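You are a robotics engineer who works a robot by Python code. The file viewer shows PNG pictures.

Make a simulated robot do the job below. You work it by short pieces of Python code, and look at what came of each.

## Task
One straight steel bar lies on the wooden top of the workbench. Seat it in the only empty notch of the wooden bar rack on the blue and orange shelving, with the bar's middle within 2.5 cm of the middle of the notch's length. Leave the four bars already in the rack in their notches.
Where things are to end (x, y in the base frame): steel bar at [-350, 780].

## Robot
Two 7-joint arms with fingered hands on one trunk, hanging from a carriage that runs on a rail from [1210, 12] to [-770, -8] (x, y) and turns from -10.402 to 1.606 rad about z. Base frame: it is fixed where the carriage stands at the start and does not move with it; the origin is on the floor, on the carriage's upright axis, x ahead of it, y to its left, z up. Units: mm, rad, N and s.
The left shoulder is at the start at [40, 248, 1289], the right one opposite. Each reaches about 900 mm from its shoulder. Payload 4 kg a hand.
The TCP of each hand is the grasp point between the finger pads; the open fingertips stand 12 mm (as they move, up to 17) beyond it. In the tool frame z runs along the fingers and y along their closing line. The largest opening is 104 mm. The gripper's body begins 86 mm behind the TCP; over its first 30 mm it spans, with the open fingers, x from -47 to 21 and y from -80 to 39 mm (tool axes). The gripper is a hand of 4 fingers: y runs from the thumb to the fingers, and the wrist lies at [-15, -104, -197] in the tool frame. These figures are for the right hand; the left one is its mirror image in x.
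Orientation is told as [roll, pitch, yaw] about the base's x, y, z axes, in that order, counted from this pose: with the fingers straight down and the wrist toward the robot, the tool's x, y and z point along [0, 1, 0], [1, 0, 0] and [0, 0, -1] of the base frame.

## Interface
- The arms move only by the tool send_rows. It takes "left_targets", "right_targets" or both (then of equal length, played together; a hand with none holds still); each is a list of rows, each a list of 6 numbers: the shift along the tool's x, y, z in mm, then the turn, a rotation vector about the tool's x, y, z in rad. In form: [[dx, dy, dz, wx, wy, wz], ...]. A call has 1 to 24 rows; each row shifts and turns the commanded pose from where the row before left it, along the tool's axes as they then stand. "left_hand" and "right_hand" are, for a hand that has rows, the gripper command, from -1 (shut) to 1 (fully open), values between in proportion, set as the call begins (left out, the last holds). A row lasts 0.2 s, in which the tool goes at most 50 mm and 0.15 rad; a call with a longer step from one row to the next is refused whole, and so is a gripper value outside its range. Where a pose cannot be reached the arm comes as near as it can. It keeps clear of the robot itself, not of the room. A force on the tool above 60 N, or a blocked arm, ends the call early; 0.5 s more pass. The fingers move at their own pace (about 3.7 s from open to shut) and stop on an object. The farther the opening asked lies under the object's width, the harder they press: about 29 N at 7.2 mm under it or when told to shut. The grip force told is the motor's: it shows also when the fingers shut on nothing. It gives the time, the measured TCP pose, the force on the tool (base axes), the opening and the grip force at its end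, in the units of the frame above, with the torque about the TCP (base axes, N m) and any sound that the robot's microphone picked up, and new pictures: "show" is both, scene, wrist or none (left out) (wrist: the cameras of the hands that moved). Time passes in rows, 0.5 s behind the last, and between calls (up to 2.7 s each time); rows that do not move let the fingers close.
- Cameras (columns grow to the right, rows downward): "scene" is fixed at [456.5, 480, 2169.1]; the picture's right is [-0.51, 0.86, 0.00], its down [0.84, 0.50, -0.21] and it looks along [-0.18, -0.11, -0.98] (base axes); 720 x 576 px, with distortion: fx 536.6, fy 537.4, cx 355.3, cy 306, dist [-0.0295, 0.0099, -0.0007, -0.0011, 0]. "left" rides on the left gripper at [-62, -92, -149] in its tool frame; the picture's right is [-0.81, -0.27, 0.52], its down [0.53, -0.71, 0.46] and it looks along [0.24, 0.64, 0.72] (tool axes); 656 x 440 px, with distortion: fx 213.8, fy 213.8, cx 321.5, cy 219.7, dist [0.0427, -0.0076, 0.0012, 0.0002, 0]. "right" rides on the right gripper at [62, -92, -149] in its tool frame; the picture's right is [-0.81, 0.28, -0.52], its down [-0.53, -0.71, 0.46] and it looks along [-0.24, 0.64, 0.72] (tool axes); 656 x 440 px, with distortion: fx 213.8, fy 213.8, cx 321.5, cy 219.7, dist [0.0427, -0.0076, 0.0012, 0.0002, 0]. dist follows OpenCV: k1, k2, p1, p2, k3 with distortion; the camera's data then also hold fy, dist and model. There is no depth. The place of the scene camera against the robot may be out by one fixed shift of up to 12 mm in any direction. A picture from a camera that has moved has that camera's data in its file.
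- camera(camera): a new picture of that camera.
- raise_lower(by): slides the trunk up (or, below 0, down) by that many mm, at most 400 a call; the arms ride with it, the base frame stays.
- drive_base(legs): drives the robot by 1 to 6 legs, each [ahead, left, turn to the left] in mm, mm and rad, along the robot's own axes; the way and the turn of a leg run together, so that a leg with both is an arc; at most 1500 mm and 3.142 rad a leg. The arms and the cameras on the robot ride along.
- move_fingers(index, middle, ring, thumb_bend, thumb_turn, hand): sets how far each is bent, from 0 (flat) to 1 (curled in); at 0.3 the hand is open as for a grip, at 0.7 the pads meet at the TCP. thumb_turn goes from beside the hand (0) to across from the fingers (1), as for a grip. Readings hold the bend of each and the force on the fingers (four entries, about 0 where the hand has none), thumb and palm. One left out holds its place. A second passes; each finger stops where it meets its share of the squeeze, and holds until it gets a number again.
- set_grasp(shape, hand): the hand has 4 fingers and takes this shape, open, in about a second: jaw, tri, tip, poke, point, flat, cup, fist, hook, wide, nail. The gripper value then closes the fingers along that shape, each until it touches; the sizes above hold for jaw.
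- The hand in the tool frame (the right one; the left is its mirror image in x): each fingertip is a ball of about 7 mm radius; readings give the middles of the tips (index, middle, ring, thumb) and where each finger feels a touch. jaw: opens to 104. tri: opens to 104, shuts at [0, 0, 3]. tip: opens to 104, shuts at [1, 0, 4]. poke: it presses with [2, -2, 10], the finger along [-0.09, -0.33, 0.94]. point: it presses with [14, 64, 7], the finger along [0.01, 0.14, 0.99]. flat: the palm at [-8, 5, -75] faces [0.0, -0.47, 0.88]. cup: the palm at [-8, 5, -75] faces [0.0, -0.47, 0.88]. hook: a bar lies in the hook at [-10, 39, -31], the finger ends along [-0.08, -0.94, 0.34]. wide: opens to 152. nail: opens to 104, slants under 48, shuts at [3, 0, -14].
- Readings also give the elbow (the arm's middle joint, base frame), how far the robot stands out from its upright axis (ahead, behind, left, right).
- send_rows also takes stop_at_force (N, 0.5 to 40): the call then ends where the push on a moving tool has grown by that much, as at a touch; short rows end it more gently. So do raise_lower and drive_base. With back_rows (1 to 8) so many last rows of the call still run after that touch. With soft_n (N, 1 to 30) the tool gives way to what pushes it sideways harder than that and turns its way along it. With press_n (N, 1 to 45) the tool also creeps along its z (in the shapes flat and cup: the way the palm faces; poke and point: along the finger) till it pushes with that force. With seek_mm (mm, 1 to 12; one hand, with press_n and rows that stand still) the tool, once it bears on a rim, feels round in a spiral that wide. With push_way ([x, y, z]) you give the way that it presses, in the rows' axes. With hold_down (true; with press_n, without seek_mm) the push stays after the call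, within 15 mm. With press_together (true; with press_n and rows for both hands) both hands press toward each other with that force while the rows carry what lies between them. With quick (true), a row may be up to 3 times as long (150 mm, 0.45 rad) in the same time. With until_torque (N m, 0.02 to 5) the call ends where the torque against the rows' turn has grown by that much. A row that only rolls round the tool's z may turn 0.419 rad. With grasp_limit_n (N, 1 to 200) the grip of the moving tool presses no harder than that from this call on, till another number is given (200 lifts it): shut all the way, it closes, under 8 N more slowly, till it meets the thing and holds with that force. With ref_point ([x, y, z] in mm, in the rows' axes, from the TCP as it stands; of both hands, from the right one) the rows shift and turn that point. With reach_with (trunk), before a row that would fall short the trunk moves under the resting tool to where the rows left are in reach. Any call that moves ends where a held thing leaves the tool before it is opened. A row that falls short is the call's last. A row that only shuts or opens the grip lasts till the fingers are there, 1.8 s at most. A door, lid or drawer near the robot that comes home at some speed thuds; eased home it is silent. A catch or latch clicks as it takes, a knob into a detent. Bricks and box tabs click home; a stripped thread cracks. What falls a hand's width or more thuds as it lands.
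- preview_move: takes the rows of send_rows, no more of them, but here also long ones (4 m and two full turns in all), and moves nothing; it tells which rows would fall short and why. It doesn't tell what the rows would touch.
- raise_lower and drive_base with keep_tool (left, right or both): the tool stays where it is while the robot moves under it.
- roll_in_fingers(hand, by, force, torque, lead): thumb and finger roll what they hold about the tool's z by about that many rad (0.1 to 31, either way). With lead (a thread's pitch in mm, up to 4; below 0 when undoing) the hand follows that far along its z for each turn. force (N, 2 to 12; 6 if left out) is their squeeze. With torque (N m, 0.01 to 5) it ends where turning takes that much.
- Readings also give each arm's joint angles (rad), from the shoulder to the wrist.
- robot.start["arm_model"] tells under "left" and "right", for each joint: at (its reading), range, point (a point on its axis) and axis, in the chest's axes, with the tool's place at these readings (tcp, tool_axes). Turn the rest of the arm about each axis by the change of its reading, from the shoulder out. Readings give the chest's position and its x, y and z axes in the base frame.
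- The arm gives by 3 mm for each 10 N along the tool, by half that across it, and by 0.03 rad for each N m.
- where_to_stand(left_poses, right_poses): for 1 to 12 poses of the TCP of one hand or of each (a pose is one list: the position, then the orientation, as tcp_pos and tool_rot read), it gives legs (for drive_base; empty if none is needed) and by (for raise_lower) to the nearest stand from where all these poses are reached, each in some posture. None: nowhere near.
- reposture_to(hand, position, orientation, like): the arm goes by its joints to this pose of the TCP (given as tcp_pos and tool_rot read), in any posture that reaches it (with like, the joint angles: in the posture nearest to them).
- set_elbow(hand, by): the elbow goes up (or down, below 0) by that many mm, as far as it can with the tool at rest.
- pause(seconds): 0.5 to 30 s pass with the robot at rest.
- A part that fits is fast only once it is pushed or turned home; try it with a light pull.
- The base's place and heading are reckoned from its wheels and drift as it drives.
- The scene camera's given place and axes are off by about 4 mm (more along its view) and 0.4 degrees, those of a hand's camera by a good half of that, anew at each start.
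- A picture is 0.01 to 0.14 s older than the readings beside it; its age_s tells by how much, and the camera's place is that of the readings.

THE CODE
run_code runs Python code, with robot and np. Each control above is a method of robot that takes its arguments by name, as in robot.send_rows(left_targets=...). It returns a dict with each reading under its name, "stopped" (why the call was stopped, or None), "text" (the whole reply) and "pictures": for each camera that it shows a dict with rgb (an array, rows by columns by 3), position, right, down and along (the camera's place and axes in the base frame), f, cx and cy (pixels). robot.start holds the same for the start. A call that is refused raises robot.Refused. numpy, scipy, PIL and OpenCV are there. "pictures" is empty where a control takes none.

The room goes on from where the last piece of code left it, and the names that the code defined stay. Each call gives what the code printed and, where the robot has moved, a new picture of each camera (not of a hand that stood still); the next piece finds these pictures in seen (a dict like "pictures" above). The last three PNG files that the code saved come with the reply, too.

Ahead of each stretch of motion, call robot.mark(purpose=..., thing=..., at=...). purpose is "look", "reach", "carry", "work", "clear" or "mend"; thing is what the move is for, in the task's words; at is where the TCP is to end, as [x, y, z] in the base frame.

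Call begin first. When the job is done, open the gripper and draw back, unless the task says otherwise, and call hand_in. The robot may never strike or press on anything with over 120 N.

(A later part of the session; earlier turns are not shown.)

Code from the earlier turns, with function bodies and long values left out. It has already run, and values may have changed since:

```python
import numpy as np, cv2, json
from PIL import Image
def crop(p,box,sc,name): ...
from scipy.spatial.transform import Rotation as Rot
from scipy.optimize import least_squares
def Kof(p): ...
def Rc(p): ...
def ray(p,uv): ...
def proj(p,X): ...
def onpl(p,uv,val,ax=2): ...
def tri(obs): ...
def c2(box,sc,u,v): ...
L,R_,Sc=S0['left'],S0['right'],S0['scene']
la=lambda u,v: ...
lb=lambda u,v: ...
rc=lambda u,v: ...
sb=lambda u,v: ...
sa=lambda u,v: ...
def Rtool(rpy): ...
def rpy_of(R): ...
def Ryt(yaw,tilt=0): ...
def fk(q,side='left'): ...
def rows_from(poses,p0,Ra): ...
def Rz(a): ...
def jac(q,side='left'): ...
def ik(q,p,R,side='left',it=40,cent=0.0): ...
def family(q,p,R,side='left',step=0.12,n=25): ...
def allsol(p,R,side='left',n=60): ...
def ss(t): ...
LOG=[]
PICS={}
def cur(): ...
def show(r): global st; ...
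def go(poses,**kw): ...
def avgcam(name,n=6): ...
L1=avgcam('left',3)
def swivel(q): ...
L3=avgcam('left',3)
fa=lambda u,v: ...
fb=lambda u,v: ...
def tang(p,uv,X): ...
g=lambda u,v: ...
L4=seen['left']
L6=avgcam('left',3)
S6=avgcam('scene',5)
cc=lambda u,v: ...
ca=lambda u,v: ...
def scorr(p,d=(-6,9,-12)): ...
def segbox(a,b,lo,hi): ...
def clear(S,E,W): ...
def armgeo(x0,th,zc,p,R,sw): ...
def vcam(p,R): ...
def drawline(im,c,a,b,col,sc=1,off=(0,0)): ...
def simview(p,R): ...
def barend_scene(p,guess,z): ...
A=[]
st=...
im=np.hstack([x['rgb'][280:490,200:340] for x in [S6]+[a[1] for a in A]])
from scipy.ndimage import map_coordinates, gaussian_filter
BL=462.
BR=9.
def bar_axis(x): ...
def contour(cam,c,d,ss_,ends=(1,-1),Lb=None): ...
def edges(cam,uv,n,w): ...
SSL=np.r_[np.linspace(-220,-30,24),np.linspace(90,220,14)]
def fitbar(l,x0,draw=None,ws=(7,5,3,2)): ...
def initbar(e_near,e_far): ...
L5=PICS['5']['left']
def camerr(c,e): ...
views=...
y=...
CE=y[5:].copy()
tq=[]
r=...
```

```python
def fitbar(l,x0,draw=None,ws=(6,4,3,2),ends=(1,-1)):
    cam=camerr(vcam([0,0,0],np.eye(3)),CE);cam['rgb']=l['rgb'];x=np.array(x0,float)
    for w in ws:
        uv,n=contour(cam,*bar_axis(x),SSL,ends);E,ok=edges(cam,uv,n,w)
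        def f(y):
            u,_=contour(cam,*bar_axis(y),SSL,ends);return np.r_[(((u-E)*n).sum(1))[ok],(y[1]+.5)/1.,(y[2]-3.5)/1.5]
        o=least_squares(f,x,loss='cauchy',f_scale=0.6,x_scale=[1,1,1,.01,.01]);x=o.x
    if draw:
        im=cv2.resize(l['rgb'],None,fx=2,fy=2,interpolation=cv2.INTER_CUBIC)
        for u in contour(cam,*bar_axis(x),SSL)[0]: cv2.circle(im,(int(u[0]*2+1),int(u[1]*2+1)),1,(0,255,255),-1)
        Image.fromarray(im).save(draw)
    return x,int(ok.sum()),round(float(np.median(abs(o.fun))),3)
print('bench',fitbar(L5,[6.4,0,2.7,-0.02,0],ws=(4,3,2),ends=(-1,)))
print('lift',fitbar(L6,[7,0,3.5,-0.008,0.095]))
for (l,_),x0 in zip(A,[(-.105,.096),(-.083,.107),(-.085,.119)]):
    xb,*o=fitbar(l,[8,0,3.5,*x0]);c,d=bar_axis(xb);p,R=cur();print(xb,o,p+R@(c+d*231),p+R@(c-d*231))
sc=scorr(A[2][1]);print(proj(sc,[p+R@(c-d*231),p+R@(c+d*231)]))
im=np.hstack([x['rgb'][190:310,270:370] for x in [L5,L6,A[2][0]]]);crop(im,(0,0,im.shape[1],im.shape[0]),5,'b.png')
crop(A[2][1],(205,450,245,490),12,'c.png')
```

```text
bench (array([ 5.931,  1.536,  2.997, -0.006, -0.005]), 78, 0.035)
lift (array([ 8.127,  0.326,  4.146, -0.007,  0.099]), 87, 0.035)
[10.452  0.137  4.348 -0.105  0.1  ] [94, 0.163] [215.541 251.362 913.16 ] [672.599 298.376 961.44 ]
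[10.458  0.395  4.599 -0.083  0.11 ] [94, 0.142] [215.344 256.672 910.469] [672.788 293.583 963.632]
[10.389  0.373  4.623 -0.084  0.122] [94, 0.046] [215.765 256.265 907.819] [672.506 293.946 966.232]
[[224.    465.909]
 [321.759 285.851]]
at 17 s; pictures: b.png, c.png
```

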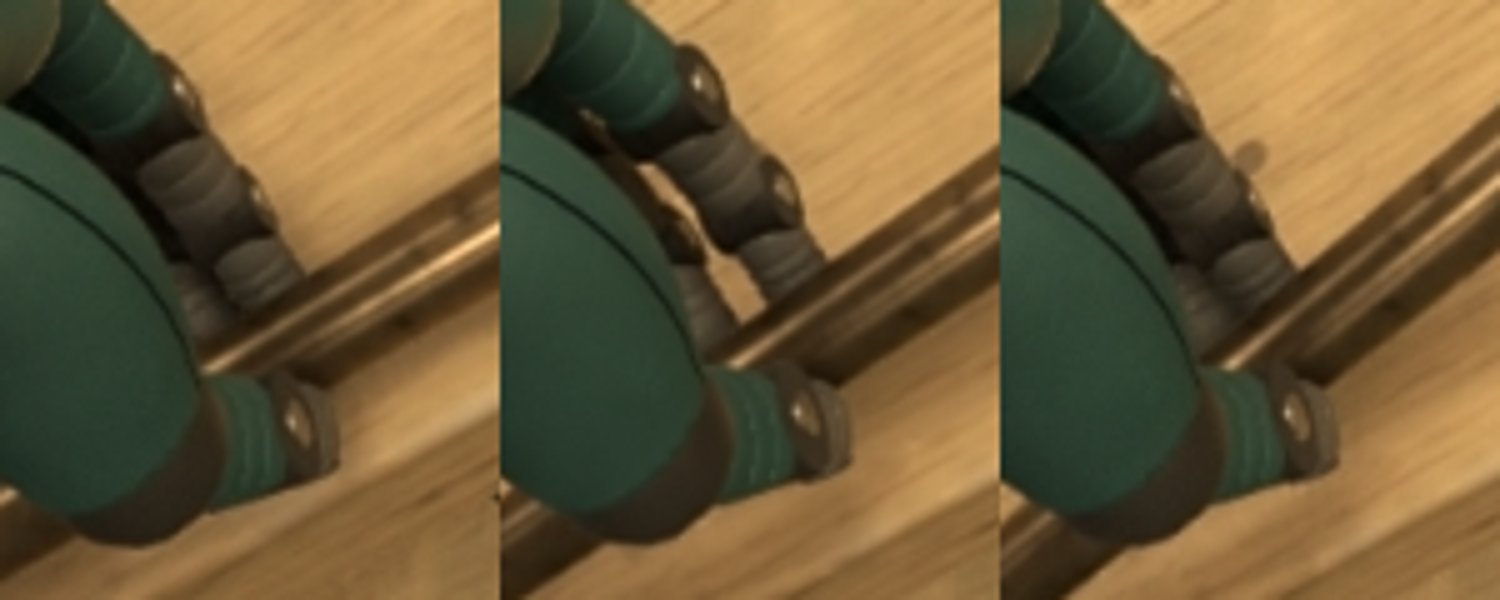

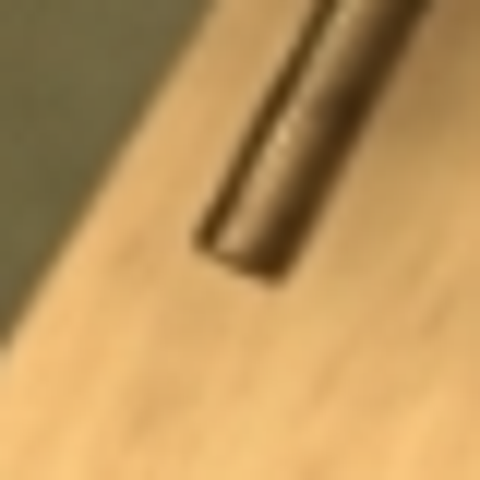

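```python
y=np.r_[448.3,276,908,0.002,462,np.zeros(6),9.3]
views2=views+[(R_,np.linspace(70,220,10),(1,))]
inh=[(A[2][0],[7,1,5,-.084,.11]),(A[0][0],[7,1,5,-.105,.09])]
y=np.r_[y,inh[0][1],inh[1][1]]
def allc(y):
    global BR
    BR=y[11];out=[]
    for c,sv,en in views: out.append((c,*contour(camerr(c,y[5:11]),*bar_axis([*y[:4],0]),sv,en,y[4])))
    for i,(l,_) in enumerate(inh): out.append((l,*contour(camerr(vcam([0,0,0],np.eye(3)),y[5:11]),*bar_axis(y[12+5*i:17+5*i]),SSL,(1,-1),y[4])))
    return out
def edges(cam,uv,n,w):
    g=gaussian_filter(cam['rgb'].astype(float).mean(2),0.5)/150
    t=np.arange(-w,w+.01,.1);S=uv[:,None]+n[:,None]*t[None,:,None]
    v=map_coordinates(g,[S[...,1],S[...,0]],order=3,mode='nearest');dv=np.gradient(v,axis=1)*10
    i=dv.argmax(1);H,W=g.shape
    E=uv+n*t[i][:,None]
    ok=(dv[np.arange(len(i)),i]>0.04)&(E[:,0]>1)&(E[:,0]<W-2)&(E[:,1]>1)&(E[:,1]<H-2)&(i>0)&(i<len(t)-1)
    return E,ok
y[12:]=[10.389,0.373,4.623,-0.084,0.122,10.452,0.137,4.348,-0.105,0.1];y[5:11]=CE
for w in (2.5,2,1.5):
    D=[(n,*edges(c,uv,n,w)) for c,uv,n in allc(y)]
    def f(y):
        out=[((u-E)*n).sum(1)[ok]/1.5 for (c,u,_),(n,E,ok) in zip(allc(y),D)]
        return np.r_[np.concatenate(out),y[5:8]/2.2,y[8:11]/0.004,(y[2]-908)/1.]
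    o=least_squares(f,y,x_scale='jac',loss='soft_l1');y=o.x;print(y,np.std(o.fun))
BR=y[11];BL=y[4];CE=y[5:11].copy()
c,d=bar_axis(y[12:17]);print(p+R@(c+d*231),p+R@(c-d*231),proj(sc,[p+R@(c-d*231)]))
print('start ends in scene',proj(scorr(Sc),[y[:3]+[BL/2,0,0],y[:3]-[BL/2,0,0]]),sb(129,902),sb(546,207))
```

```text
[447.795 275.957 907.664   0.002 464.036  -2.206   1.027  -1.677   0.002  -0.007   0.002   9.222   8.987   0.862   4.826  -0.089   0.116   8.59    0.778
   4.652  -0.11    0.093] 0.22757625003994322
[447.748 275.967 907.656   0.002 464.169  -2.348   1.054  -1.705   0.002  -0.007   0.002   9.213   9.263   0.792   4.778  -0.089   0.117   8.883   0.714
   4.617  -0.11    0.094] 0.23098454492016587
[447.767 275.969 907.66    0.002 464.111  -2.305   1.065  -1.692   0.002  -0.007   0.002   9.206   9.417   0.745   4.774  -0.089   0.118   8.888   0.697
   4.621  -0.11    0.094] 0.23177149575517592
[216.696 255.682 908.649] [673.52  295.271 965.113] [[224.38  466.617]]
start ends in scene [[221.774 462.504]
 [328.788 289.916]] (221.75, 465.0) (326.0, 291.25)
at 17 s; pictures: none, as the robot has not moved
```

```python
robot.mark(purpose='mend',thing='steel bar',at=[446,282,910.5])
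p,R=cur()
def Rw(yaw,pit=0,tilt=0): return Rot.from_euler('y',pit).as_matrix()@Ryt(yaw,tilt)
poses=[]
for a,z in zip((.3,.65,.9,1,1,1,1,1),(941,937,930,923,917,914,912.3,911.3)):
    poses.append(([p[0],p[1]+8*a,z],Rw(np.pi/2-0.087*a,0.10*a)))
r=go(poses,stop_at_force=12);print(r['left_touch'])
```

```text
stopped None
time_s 19.3
left_tcp_pos [454.2, 283.4, 913.7]
left_tool_rot [0.099, 0.01, 1.489]
left_ft_force [-1.6, -0.8, -3.1]
left_ft_torque [0.01, 0.08, -0.04]
left_grip_width 7.9
left_grip_force 29.2
left_finger forces [15.9, 9.1, 4.9, 0.0, 28.1, 0.0]
left_fingertips [[-6.8, 11.5, 3.9], [11.1, 11.7, 4.4], [26.8, 10.0, 1.3], [0.7, -16.6, 2.5]]
left_joint angles [0.152, 0.178, -0.36, 1.534, -0.393, -1.841, 1.7]
left_elbow [116.9, 294.9, 1122.4]
robot x, y, heading [3.2, 0.6, 0.006]
stands out [719.0, 94.0, 364.0, 336.0]
chest position [0.3, 0.3, 1439.1]
[[-6.9, 6.5, 3.7], [10.8, 7.0, 4.2], [26.6, 5.3, 2.6], [1.5, -11.0, 3.0]]
at 19 s; pictures: scene, left
```

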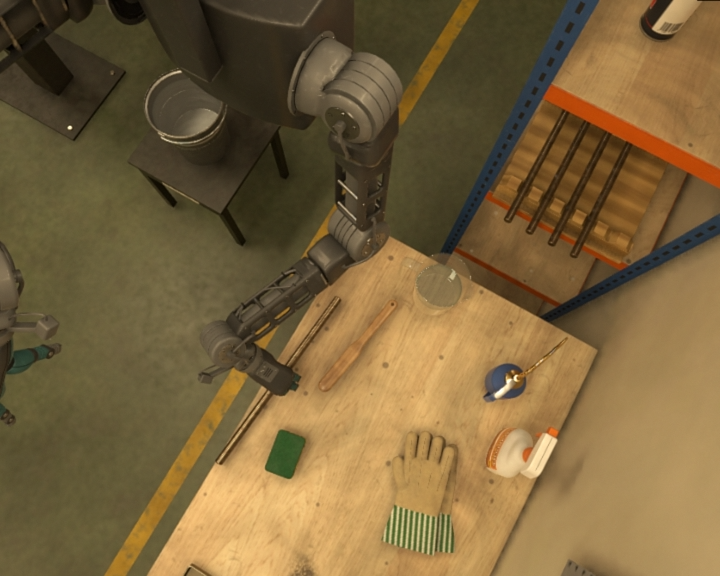

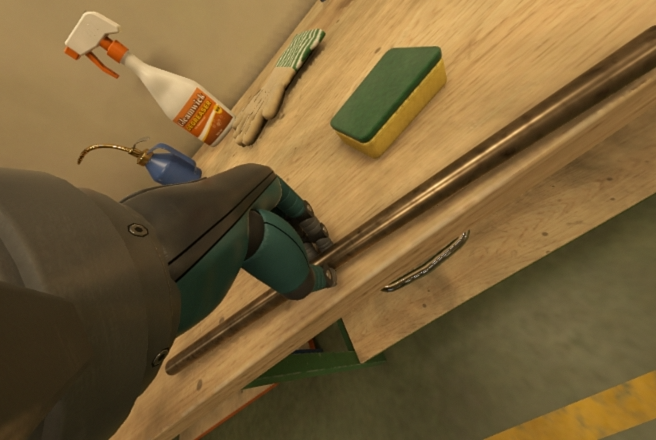

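```python
L7=seen['left'];S7=avgcam('scene',4);T7=cur()
def fitworld(c,x0,sv,en,z=907.7,ws=(4,3,2,1.5),freeL=False):
    y=np.array([*x0,BL],float)
    for w in ws:
        uv,n=contour(c,*bar_axis([y[0],y[1],z,y[2],0]),sv,en,y[3]);E,ok=edges(c,uv,n,w)
        def f(y):
            u,_=contour(c,*bar_axis([y[0],y[1],z,y[2],0]),sv,en,y[3]);return np.r_[((u-E)*n).sum(1)[ok],(y[3]-BL)*(0.001 if freeL else 10)]
        o=least_squares(f,y,x_scale='jac',loss='soft_l1',f_scale=.5);y=o.x
    return y,np.median(abs(o.fun))
print('scene start',fitworld(scorr(Sc),[451,275,0.01],np.linspace(-220,220,30),(1,-1),freeL=True))
print('scene now',fitworld(scorr(S7),[451,281,-0.075],np.r_[np.linspace(-220,-90,10),np.linspace(60,220,10)],(1,-1),freeL=True))
print('left L3 far end only',fitworld(camerr(L3,CE),[448,276,0],views[2][1],(-1,)))
print('left now',fitworld(camerr(L7,CE),[448,282,-0.085],views[2][1],(-1,)))
print('in hand',fitbar(L7,[7,0,5,0,0.1],'a.png',ends=(1,)))
im=np.hstack([x['rgb'][280:480,205:350] for x in [Sc,S7]]);crop(im,(0,0,im.shape[1],im.shape[0]),4,'b.png')
```

```text
scene start (array([452.958, 276.402,   0.01 , 465.383]), np.float64(0.09847371568573923))
scene now (array([452.123, 286.53 ,  -0.078, 465.601]), np.float64(0.0969309214754039))
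left L3 far end only (array([446.845, 276.415,   0.002, 464.111]), np.float64(0.09100448579875131))
left now (array([445.241, 283.877,  -0.099, 464.111]), np.float64(0.27687484726545075))
in hand (array([15.901,  2.356,  7.844,  0.009,  0.111]), 85, 0.092)
at 19 s; pictures: a.png, b.png
```

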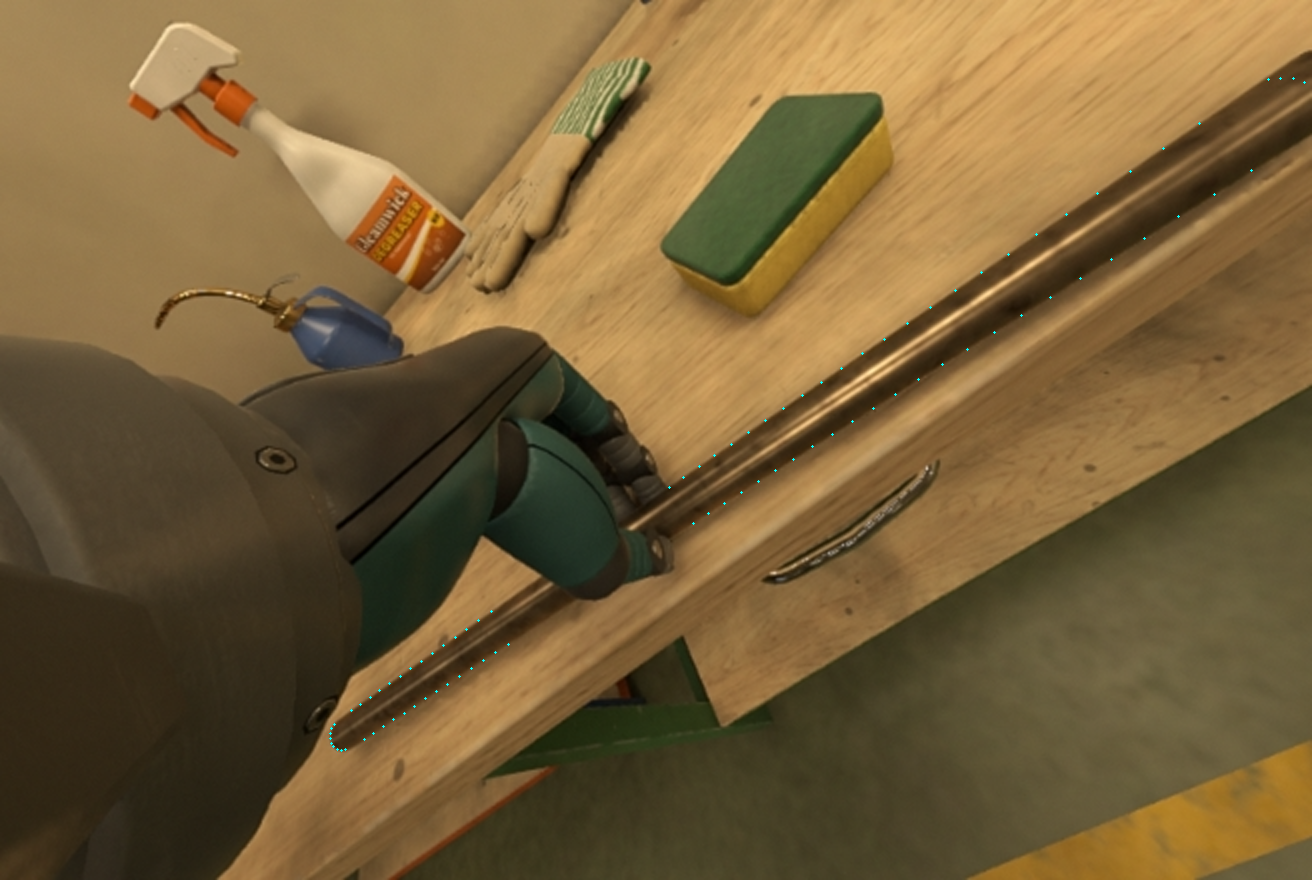

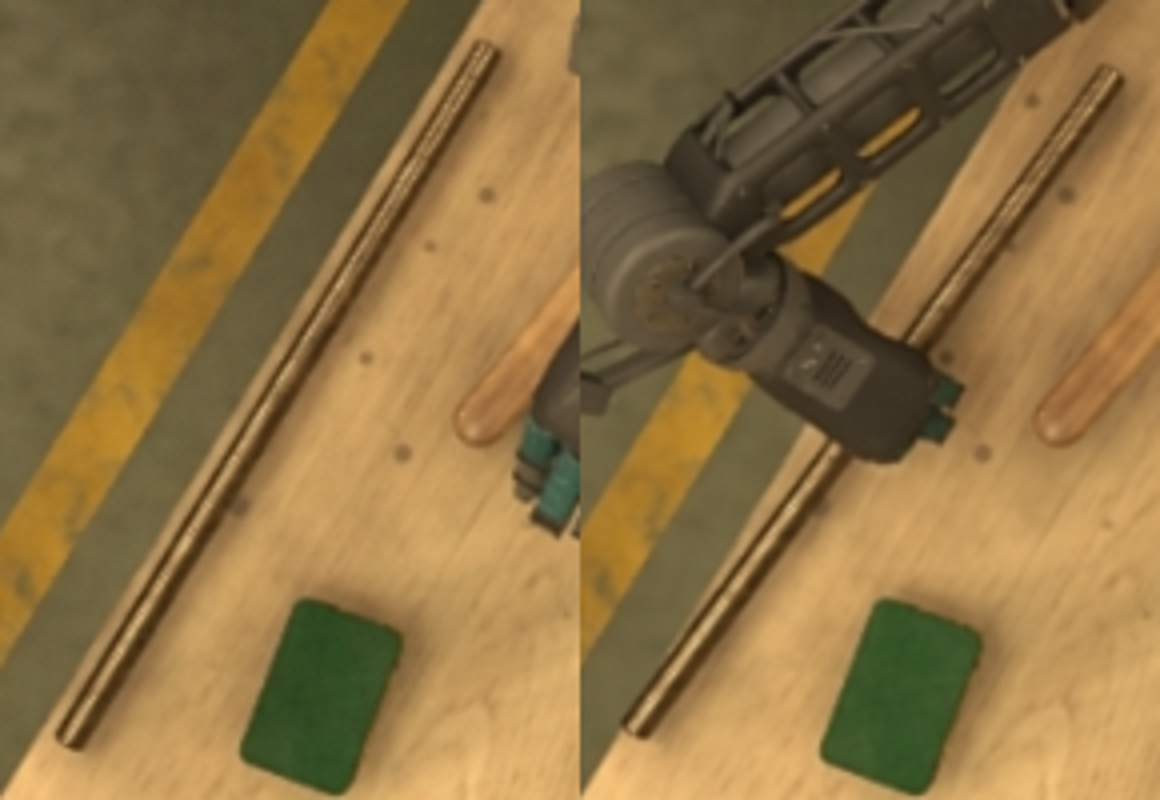

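```python
p,R=cur();yw=np.pi/2-0.083
pa=p+[0,0,-1.2];pb=np.array([448.0,p[1]+0.3,p[2]-4.1])
poses=[(pa,R)]*4+[((pa+pb)/2+[0,0,.6],Rw(yw,0.05)),(pb,Rw(yw,0))]
r=go(poses,left_hand=-0.5,show='both');L8=r['pictures']['left'];S8=r['pictures']['scene']
fs=fitworld(scorr(S8),[452,286,-0.078],np.r_[np.linspace(-220,-90,10),np.linspace(60,220,10)],(1,-1));print(fs)
r=robot.send_rows(left_targets=[[0]*6]*4,left_hand=-1);show(r);print(r['left_touch'])
```

```text
stopped None
time_s 21.0
left_tcp_pos [451.3, 282.1, 910.6]
left_tool_rot [-0.002, -0.003, 1.486]
left_ft_force [-0.1, -2.9, 3.6]
left_ft_torque [0.09, -0.02, 0.01]
left_grip_width 25.3
left_grip_force 12.8
left_finger forces [3.1, 2.4, 0.0, 0.0, 5.5, 0.0]
left_fingertips [[-6.4, 17.5, 3.2], [10.9, 16.4, 3.2], [26.7, 20.3, -0.3], [-1.3, -13.3, 0.6]]
left_joint angles [0.079, 0.194, -0.365, 1.611, -0.424, -1.773, 1.77]
left_elbow [94.0, 299.7, 1119.1]
robot x, y, heading [3.2, 0.6, 0.006]
stands out [720.0, 94.0, 369.0, 336.0]
chest position [0.9, 0.2, 1439.0]
(array([452.271, 286.474,  -0.078, 464.119]), np.float64(0.09683182584110063))
stopped None
time_s 21.9
left_tcp_pos [451.1, 282.6, 910.6]
left_tool_rot [-0.002, -0.002, 1.481]
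left_ft_force [1.6, -2.1, 4.9]
left_ft_torque [0.04, 0.01, -0.15]
left_grip_width 18.1
left_grip_force 28.6
left_finger forces [11.2, 8.6, 3.8, 0.1, 24.7, 0.0]
left_fingertips [[-4.9, 14.8, 2.7], [10.8, 15.6, 2.3], [26.6, 14.9, -0.4], [-1.5, -11.6, 0.3]]
left_joint angles [0.079, 0.195, -0.365, 1.613, -0.424, -1.772, 1.768]
left_elbow [97.1, 299.4, 1122.1]
robot x, y, heading [3.2, 0.6, 0.006]
stands out [720.0, 94.0, 369.0, 336.0]
chest position [1.0, 0.5, 1439.0]
[[-5.7, 11.6, 2.7], [10.0, 9.7, 3.0], [27.3, 9.8, 0.4], [-0.5, -8.4, 1.7]]
at 22 s; pictures: scene, left
```

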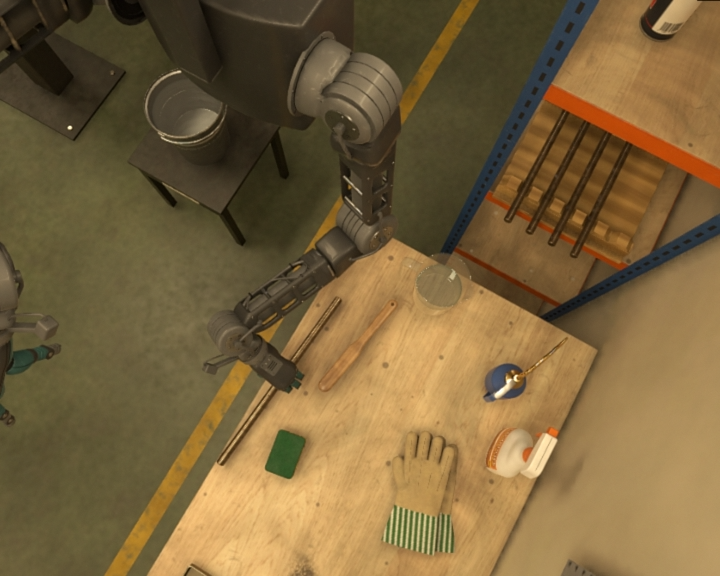

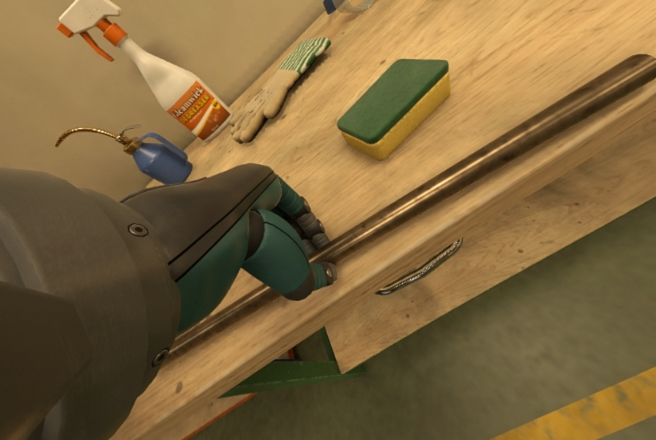

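```python
L9=seen['left']
print('first grip',fitbar(L5,[6.4,0,2.7,-0.01,0],ws=(4,3,2),ends=(-1,)))
print('now',fitbar(L9,[4,2,3,-0.0,0],ws=(5,3,2),ends=(-1,)))
sv=np.r_[np.linspace(-190,-90,8),np.linspace(30,215,14)]
print(fitworld(camerr(L5,CE),[448,277,0.0],sv,(1,)),LOG[4]['left_tcp_pos'])
print(fitworld(camerr(L9,CE),[447,285,-0.085],sv,(1,)),st['left_tcp_pos'])
print(fitworld(camerr(L8,CE),[447,285,-0.085],sv,(1,)))
for e in (np.zeros(6),CE): print((proj(camerr(vcam([0,0,0],np.eye(3)),e),[[-6.0, 28.7, 3.7], [11.7, 26.7, 4.4],[-0.4,-28.9,3.6]])+.5-[240,170])*6)
im=np.hstack([x['rgb'][190:310,270:370] for x in [L5,L8,L9]]);crop(im,(0,0,im.shape[1],im.shape[0]),5,'b.png')
```

```text
first grip (array([ 4.545,  2.012,  3.922, -0.009, -0.008]), 78, 0.112)
now (array([ 2.65 ,  5.947,  4.257, -0.001,  0.008]), 77, 0.103)
(array([447.636, 277.49 ,   0.003, 464.111]), np.float64(0.10021308958497085)) [454.7, 276.1, 910.5]
(array([-86.274, 345.769,  -0.063, 464.111]), np.float64(0.0)) [451.1, 282.6, 910.6]
(array([446.801, 285.212,  -0.088, 464.111]), np.float64(0.10037549771439455))
[[498.731 391.735]
 [414.728 460.144]
 [588.099 753.905]]
[[503.584 382.176]
 [419.905 450.033]
 [594.409 738.56 ]]
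at 22 s; pictures: b.png
```

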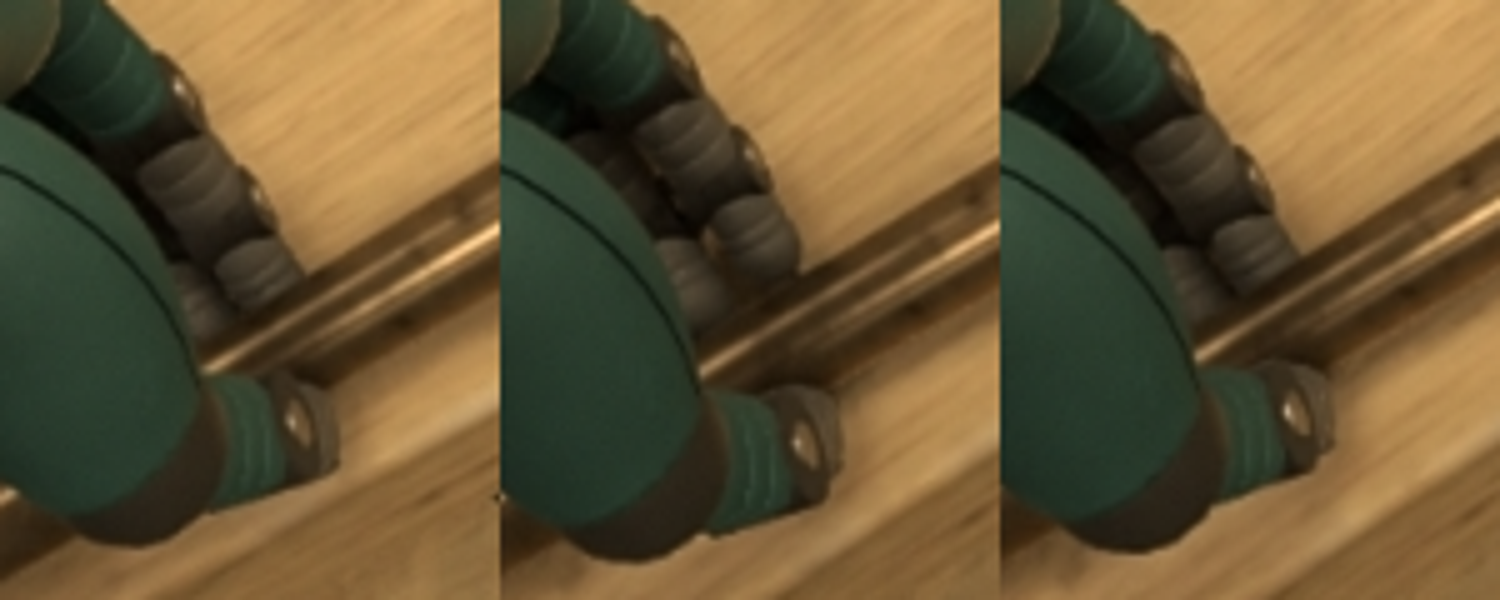

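```python
r=robot.send_rows(left_targets=[[0]*6]*3+[[1.6,1.2,-0.8,0,0,0],[1.7,1.2,-0.2,0,0,0]],left_hand=-0.2,show='wrist');show(r);L10=r['pictures']['left']
print(fitworld(camerr(L10,CE),[447,285,-0.088],sv,(1,),ws=(3,2,1.5)))
print(fitbar(L10,[0,3,4,-0.0,0],ws=(5,3,2),ends=(-1,)))
```

```text
stopped None
time_s 24.6
left_tcp_pos [446.4, 288.0, 911.6]
left_tool_rot [-0.003, -0.001, 1.481]
left_ft_force [0.7, 0.8, 5.4]
left_ft_torque [-0.08, -0.02, -0.01]
left_grip_width 39.2
left_grip_force 0.1
left_finger forces [0.5, 1.0, 0.0, 0.0, 4.7, 0.0]
left_fingertips [[-6.1, 25.8, 2.7], [10.8, 27.1, 2.8], [26.9, 27.3, -0.2], [0.5, -22.6, 1.8]]
left_joint angles [0.065, 0.202, -0.358, 1.628, -0.421, -1.77, 1.765]
left_elbow [87.1, 302.9, 1123.3]
robot x, y, heading [3.2, 0.6, 0.006]
stands out [720.0, 94.0, 372.0, 336.0]
chest position [1.0, 0.7, 1439.0]
(array([370.202, 295.321,  -0.103, 464.111]), np.float64(0.9809268876773489))
(array([-1.452,  1.08 ,  3.758, -0.005,  0.001]), 76, 0.104)
at 25 s; pictures: scene, left
```

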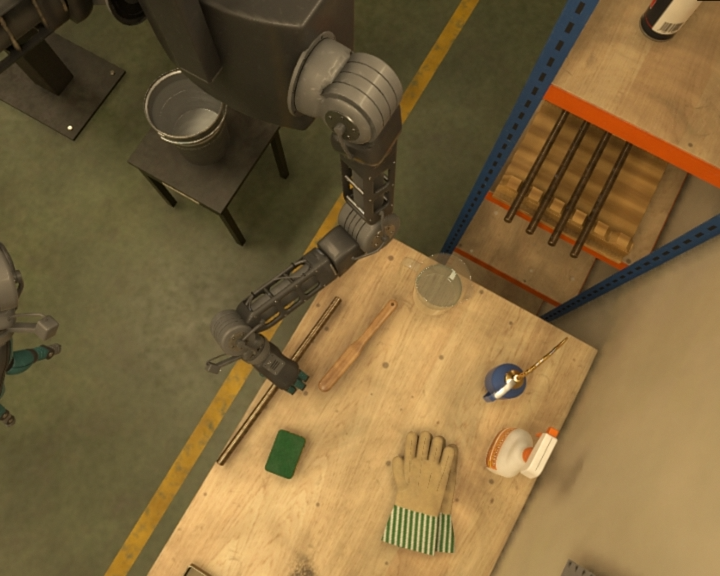

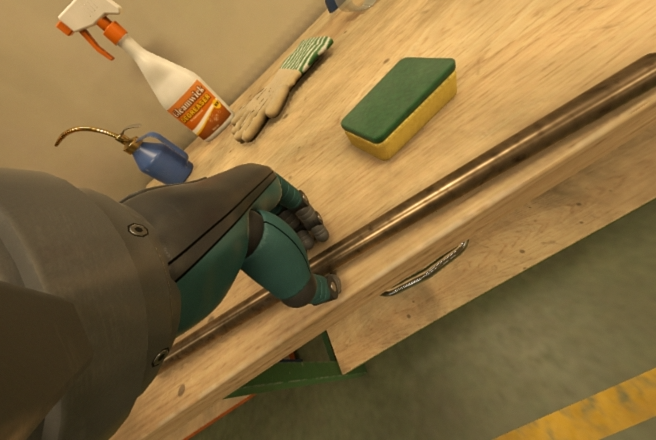

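```python
r=robot.send_rows(left_targets=[[-0.4,-0.8,-1.9,0,0,0]]+[[0]*6]*5,left_hand=-1,show='wrist');show(r);print(r['left_touch']);L11=r['pictures']['left']
print(fitbar(L11,[-1,2,4,-0.005,0],ws=(5,3,2),ends=(-1,)))
im=np.hstack([x['rgb'][190:310,270:370] for x in [L5,L11]]);crop(im,(0,0,im.shape[1],im.shape[0]),5,'b.png')
```

```text
stopped None
time_s 26.3
left_tcp_pos [446.2, 287.6, 911.8]
left_tool_rot [-0.003, -0.001, 1.48]
left_ft_force [1.8, -0.3, 3.0]
left_ft_torque [0.02, -0.01, -0.15]
left_grip_width 12.3
left_grip_force 29.5
left_finger forces [12.4, 6.3, 3.4, 0.1, 20.4, 0.0]
left_fingertips [[-4.8, 10.6, 3.9], [10.9, 12.0, 4.5], [28.1, 10.7, 0.8], [-0.7, -16.3, 2.7]]
left_joint angles [0.063, 0.204, -0.356, 1.632, -0.421, -1.772, 1.761]
left_elbow [87.1, 302.9, 1123.3]
robot x, y, heading [3.2, 0.6, 0.006]
stands out [720.0, 94.0, 372.0, 336.0]
chest position [1.0, 0.6, 1438.9]
[[-6.3, 6.6, 4.4], [11.0, 6.1, 3.9], [27.8, 5.9, 1.3], [0.5, -11.9, 3.0]]
(array([-1.61 ,  1.014,  4.437, -0.004,  0.005]), 76, 0.097)
at 26 s; pictures: scene, left, b.png
```

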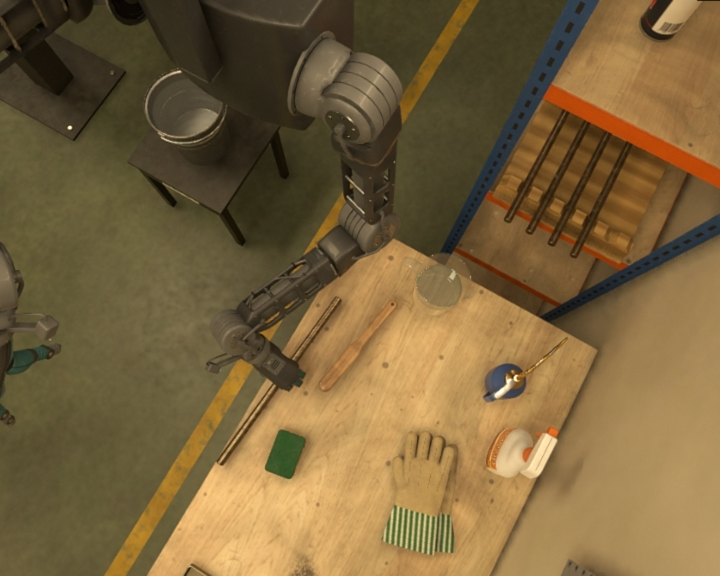

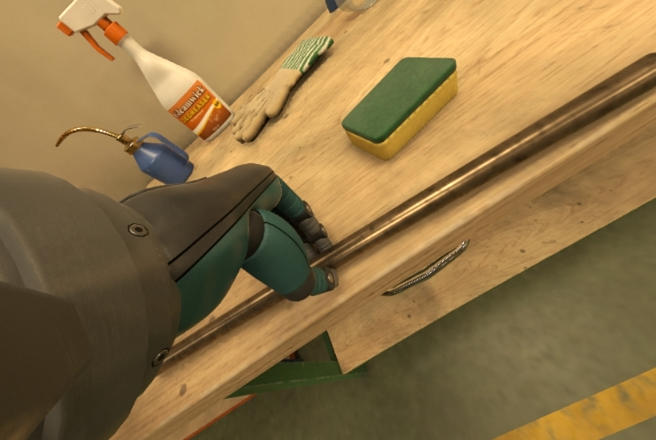

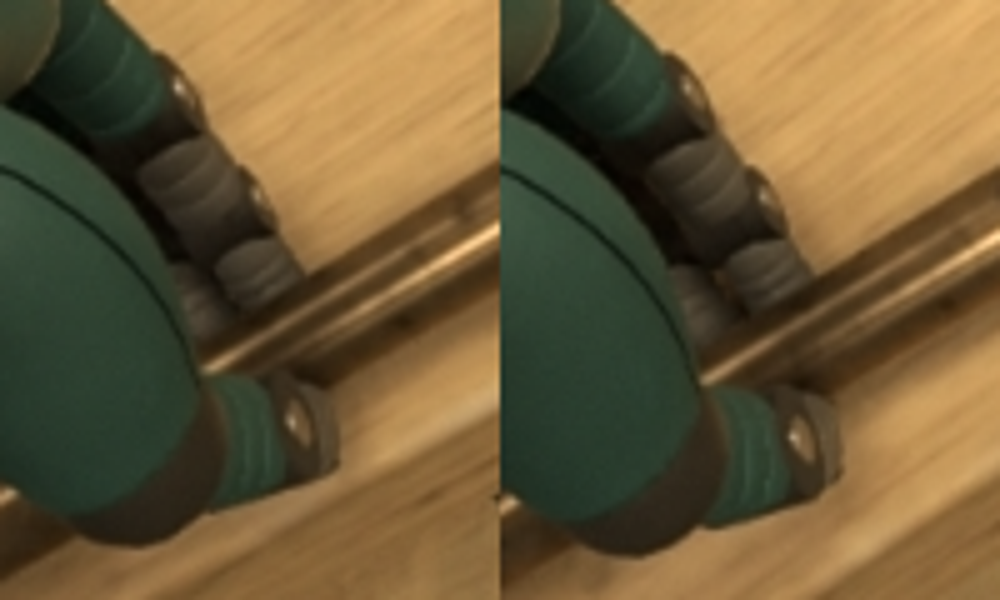

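```python
robot.mark(purpose='carry',thing='steel bar',at=[-350,780,1010])
r=robot.send_rows(left_targets=[[0,-e,-d,0,0,0] for d,e in ((3,0),(5,0),(8,1),(10,3),(10,4),(9,4),(5,2))],show='wrist');show(r);print(r['left_touch'])
def findbar(l,x0,draw=None):
    cam=camerr(vcam([0,0,0],np.eye(3)),CE);g=gaussian_filter(l['rgb'].astype(float).mean(2),0.8);best=None
    for a in np.arange(-0.16,0.161,0.02):
        for b in np.arange(-0.12,0.121,0.01):
            x=np.array(x0,float)+[0,0,0,a,b];uv,n=contour(cam,*bar_axis(x),SSL[::2])
            ok=(uv[:,0]<653)&(uv[:,1]>2);o=uv+n*2;i=uv-n*2
            sc=(np.clip(map_coordinates(g,[o[:,1],o[:,0]],order=1,mode='nearest')-map_coordinates(g,[i[:,1],i[:,0]],order=1,mode='nearest'),-30,40)*ok).sum()/(ok.sum()+4)
            if best is None or sc>best[0]: best=(sc,x)
    return fitbar(l,best[1],draw,ws=(4,3,2))
l=r['pictures']['left'];xb,*o=findbar(l,[0,1,4.5,-0.04,0],'a.png');print(xb,o)
```

```text
stopped stopped in row 7 (left hand): the held thing left the tool; the commanded pose is now the measured one
time_s 27.9
left_tcp_pos [444.1, 274.9, 953.8]
left_tool_rot [-0.001, -0.001, 1.482]
left_ft_force [0.6, -0.1, 0.5]
left_ft_torque [-0.03, -0.02, 0.01]
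left_grip_width 0.2
left_grip_force 9.2
left_finger forces [0.0, 0.0, 0.1, 0.1, 0.0, 0.1]
left_fingertips [[-6.3, 6.0, 3.8], [10.9, 4.5, 3.7], [27.7, 5.5, -0.5], [0.5, -6.0, 2.8]]
left_joint angles [0.077, 0.192, -0.361, 1.74, -0.44, -1.887, 1.709]
left_elbow [94.6, 301.0, 1119.7]
robot x, y, heading [3.2, 0.6, 0.006]
stands out [720.0, 94.0, 367.0, 336.0]
chest position [0.8, 0.5, 1439.0]
Traceback (most recent call last):
  File "code35", line 3, in <module>
    r=robot.send_rows(left_targets=[[0,-e,-d,0,0,0] for d,e in ((3,0),(5,0),(8,1),(10,3),(10,4),(9,4),(5,2))],show='wrist');show(r);print(r['left_touch'])
                                                                                                                                          ~^^^^^^^^^^^^^^
KeyError: 'left_touch'
at 28 s; pictures: scene, left
```

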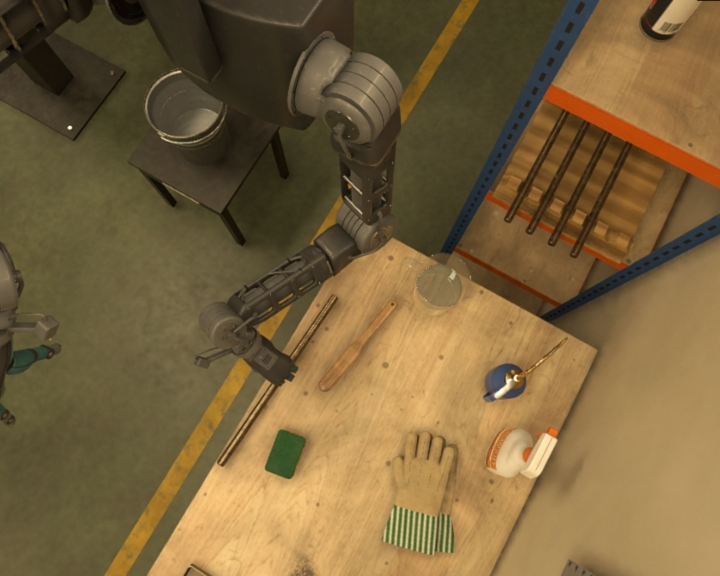

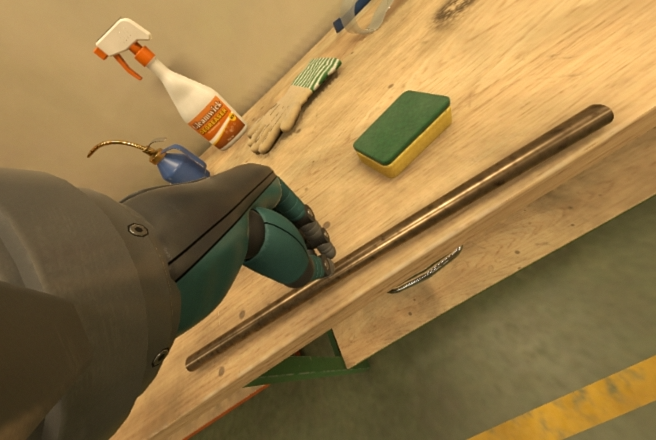

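```python
print(r['text'][:300]); print([l for l in r['text'].split('\n') if 'sound' in l or 'heard' in l])
L12=avgcam('left',4);S12=avgcam('scene',5);T12=cur()
ssv=np.r_[np.linspace(-220,-90,10),np.linspace(60,220,10)]
print('scene',fitworld(scorr(S12),[452,282,-0.055],ssv,(1,-1)))
print('left',fitworld(camerr(L12,CE),[447,281,-0.063],np.r_[np.linspace(-220,-40,10),np.linspace(20,220,14)],(1,-1),freeL=True))
def edge_y(c,xs,z=898.6,rng_=(240,268)):
    g=gaussian_filter(c['rgb'].astype(float).mean(2),0.5);out=[]
    ys=np.arange(*rng_,0.25)
    for x in xs:
        v=np.mean([map_coordinates(g,proj(c,np.c_[np.full_like(ys,x+dx),ys,np.full_like(ys,z)]).T[::-1],order=3) for dx in (-8,-4,0,4,8)],0)
        out.append(float(ys[np.gradient(v).argmax()]))
    return out
print('scene',edge_y(scorr(Sc),[80,150,200,720,780,850]))
print('L',edge_y(camerr(L,CE),[200,300,400,500,720,800],rng_=(248,262)))
print('L1',edge_y(camerr(L1,CE),[350,400,450,500,600,720]))
print('L12',edge_y(camerr(L12,CE),[350,400,450,500,550,600]))
cam=camerr(vcam([0,0,0],np.eye(3)),CE)
k=lambda u,v:c2((270,190),5,u-500,v)
print('index pins',onpl(cam,k(693,80),-15,0),onpl(cam,k(768,202),-13,0),'thumb pin',onpl(cam,k(800,438),-10,0),onpl(cam,k(800,438),-16,0))
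crop(L12,(230,160,430,340),5.5,'a.png');crop(L1,(400,220,500,340),8,'b.png')
```

```text
time_s: 27.9
left_tcp_pos: [444.1, 274.9, 953.8]
left_tool_rot: [-0.001, -0.001, 1.482]
left_ft_force: [0.6, -0.1, 0.5]
left_ft_torque: [-0.03, -0.02, 0.01]
left_grip_width: 0.2
left_grip_force: 9.2
left_shape: jaw
left_bend: [0.7, 0.71, 0.71, 0.7, 1.0]
left_finger forces: [0.0, 0.0, 0.1, 0.1, 0.0, 
[]
scene (array([452.895, 284.833,  -0.047, 464.12 ]), np.float64(0.09482235735231839))
left (array([447.768, 282.345,  -0.068, 466.024]), np.float64(0.4556227049167365))
scene [252.25, 253.25, 253.75, 261.0, 261.5, 262.5]
L [248.0, 256.5, 249.0, 249.75, 259.5, 260.25]
L1 [253.0, 253.25, 256.25, 256.25, 254.25, 257.75]
L12 [243.5, 243.75, 255.0, 244.0, 255.0, 256.75]
index pins [-15.     32.578 -33.779] [-13.     17.902 -14.276] thumb pin [-10.    -29.617 -27.779] [-16.    -37.165 -42.71 ]
at 28 s; pictures: a.png, b.png
```

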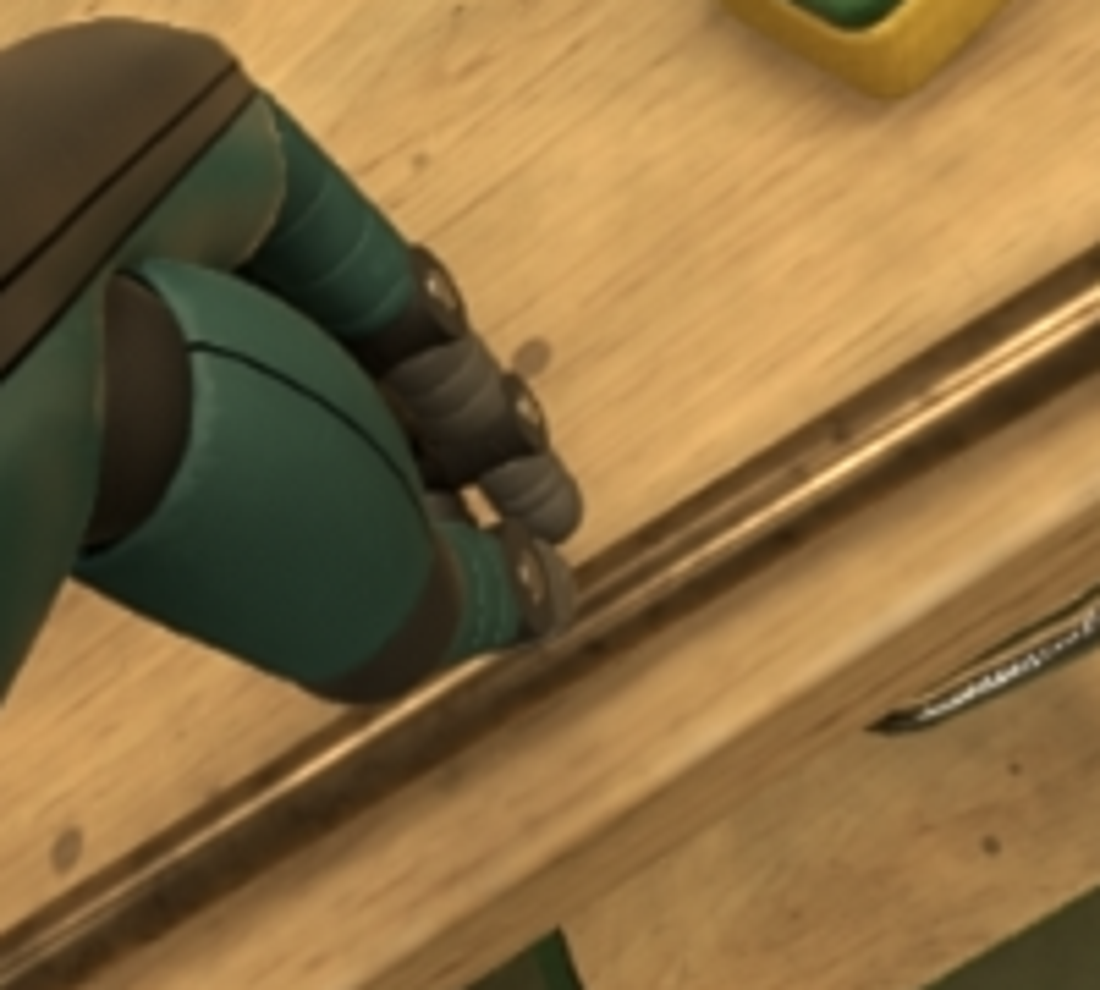

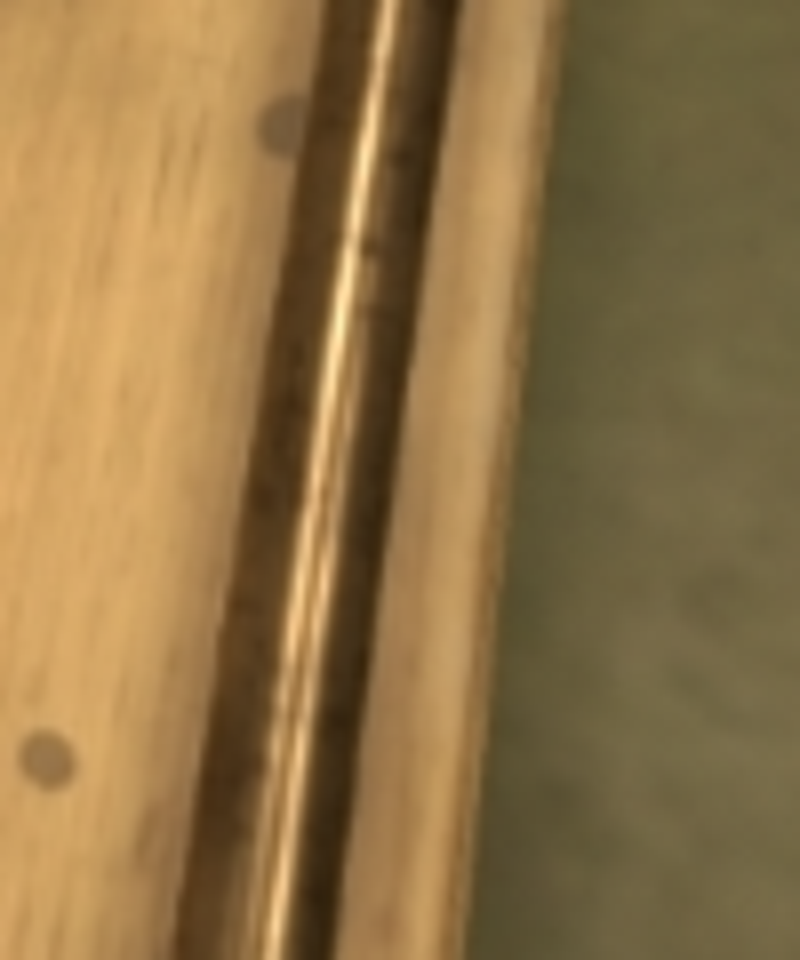

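```python
def findbar(l,x0,draw=None):
    cam=camerr(vcam([0,0,0],np.eye(3)),CE);g=gaussian_filter(l['rgb'].astype(float).mean(2),0.8);best=None
    for a in np.arange(-0.16,0.161,0.02):
        for b in np.arange(-0.12,0.121,0.01):
            x=np.array(x0,float)+[0,0,0,a,b];uv,n=contour(cam,*bar_axis(x),SSL[::2])
            ok=(uv[:,0]<653)&(uv[:,1]>2);o=uv+n*2;i=uv-n*2
            sc=(np.clip(map_coordinates(g,[o[:,1],o[:,0]],order=1,mode='nearest')-map_coordinates(g,[i[:,1],i[:,0]],order=1,mode='nearest'),-30,40)*ok).sum()/(ok.sum()+4)
            if best is None or sc>best[0]: best=(sc,x)
    return fitbar(l,best[1],draw,ws=(4,3,2))
YW=np.pi/2-0.056
def thumbpose(ty,tz,half,tilt):
    R=Ryt(YW,tilt);tx=448.6+(ty-284.4)*0.056
    return np.array([tx,ty,tz])-R@[0,-half,3.1],R
def tipsw():
    p,R=cur();return p+np.array(st['left_fingertips'])@R.T
pS,RS=thumbpose(245.3,900,30.2,0.126);pM,RM=thumbpose(247.5,900.2,19.7,0.207);pF,RF=thumbpose(248.5,900,14,0.30)
print(pS,pM,pF)
p,R=cur()
from scipy.spatial.transform import Slerp
def sl(Ra,Rb,t): return Ra@Rot.from_rotvec(Rot.from_matrix(Ra.T@Rb).as_rotvec()*t).as_matrix()
top=pS+[0,0,27]
poses=[(p+(top-p)*t,sl(R,RS,t)) for t in np.linspace(0,1,7)[1:]]
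print(robot.preview_move(left_targets=rows_from(poses+[(pS,RS),(pM,RM),(pF,RF),(pF+[0,0,25],RF),(pF+[0,0,50],RF)],p,R))['text'])
robot.mark(purpose='mend',thing='steel bar',at=[float(v) for v in pF.round()])
r=go(poses,left_hand=45/52-1,show='both');print(tipsw())
print(fitworld(camerr(r['pictures']['left'],CE),[447.7,283.5,-0.06],np.r_[np.linspace(-200,-90,8),np.linspace(30,220,14)],(1,)))
print(fitworld(scorr(r['pictures']['scene']),[452.9,284.8,-0.047],ssv,(1,-1)))
```

```text
[448.066 274.825 906.871] [447.577 266.113 907.283] [447.287 260.939 907.099]
every row is in reach
left fingertips at the last pose, as now bent (base frame): [[454.0, 267.0, 956.0], [437.0, 266.0, 955.0], [421.0, 267.0, 960.0], [447.0, 256.0, 953.0]]
stopped None
time_s 29.6
left_tcp_pos [447.9, 274.9, 934.6]
left_tool_rot [0.004, -0.124, 1.517]
left_ft_force [0.3, 0.5, -0.1]
left_ft_torque [-0.01, 0.0, 0.01]
left_grip_width 44.4
left_grip_force 0.0
left_finger forces [0.0, 0.0, 0.1, 0.0, 0.0, 0.0]
left_fingertips [[-6.1, 28.9, 4.3], [11.2, 30.5, 3.6], [28.6, 30.3, 0.3], [0.7, -30.6, 2.9]]
left_joint angles [0.113, 0.162, -0.428, 1.609, -0.553, -1.887, 1.792]
left_elbow [104.4, 289.9, 1122.5]
robot x, y, heading [3.2, 0.6, 0.006]
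stands out [720.0, 94.0, 357.0, 336.0]
chest position [0.7, 0.5, 1439.0]
[[455.545 303.744 933.883]
 [438.353 306.164 934.844]
 [420.958 306.485 938.163]
 [445.576 244.975 927.94 ]]
(array([446.983, 284.556,  -0.055, 464.111]), np.float64(0.15009731794485273))
(array([452.977, 284.85 ,  -0.047, 464.119]), np.float64(0.09834812322228745))
at 30 s; pictures: scene, left
```

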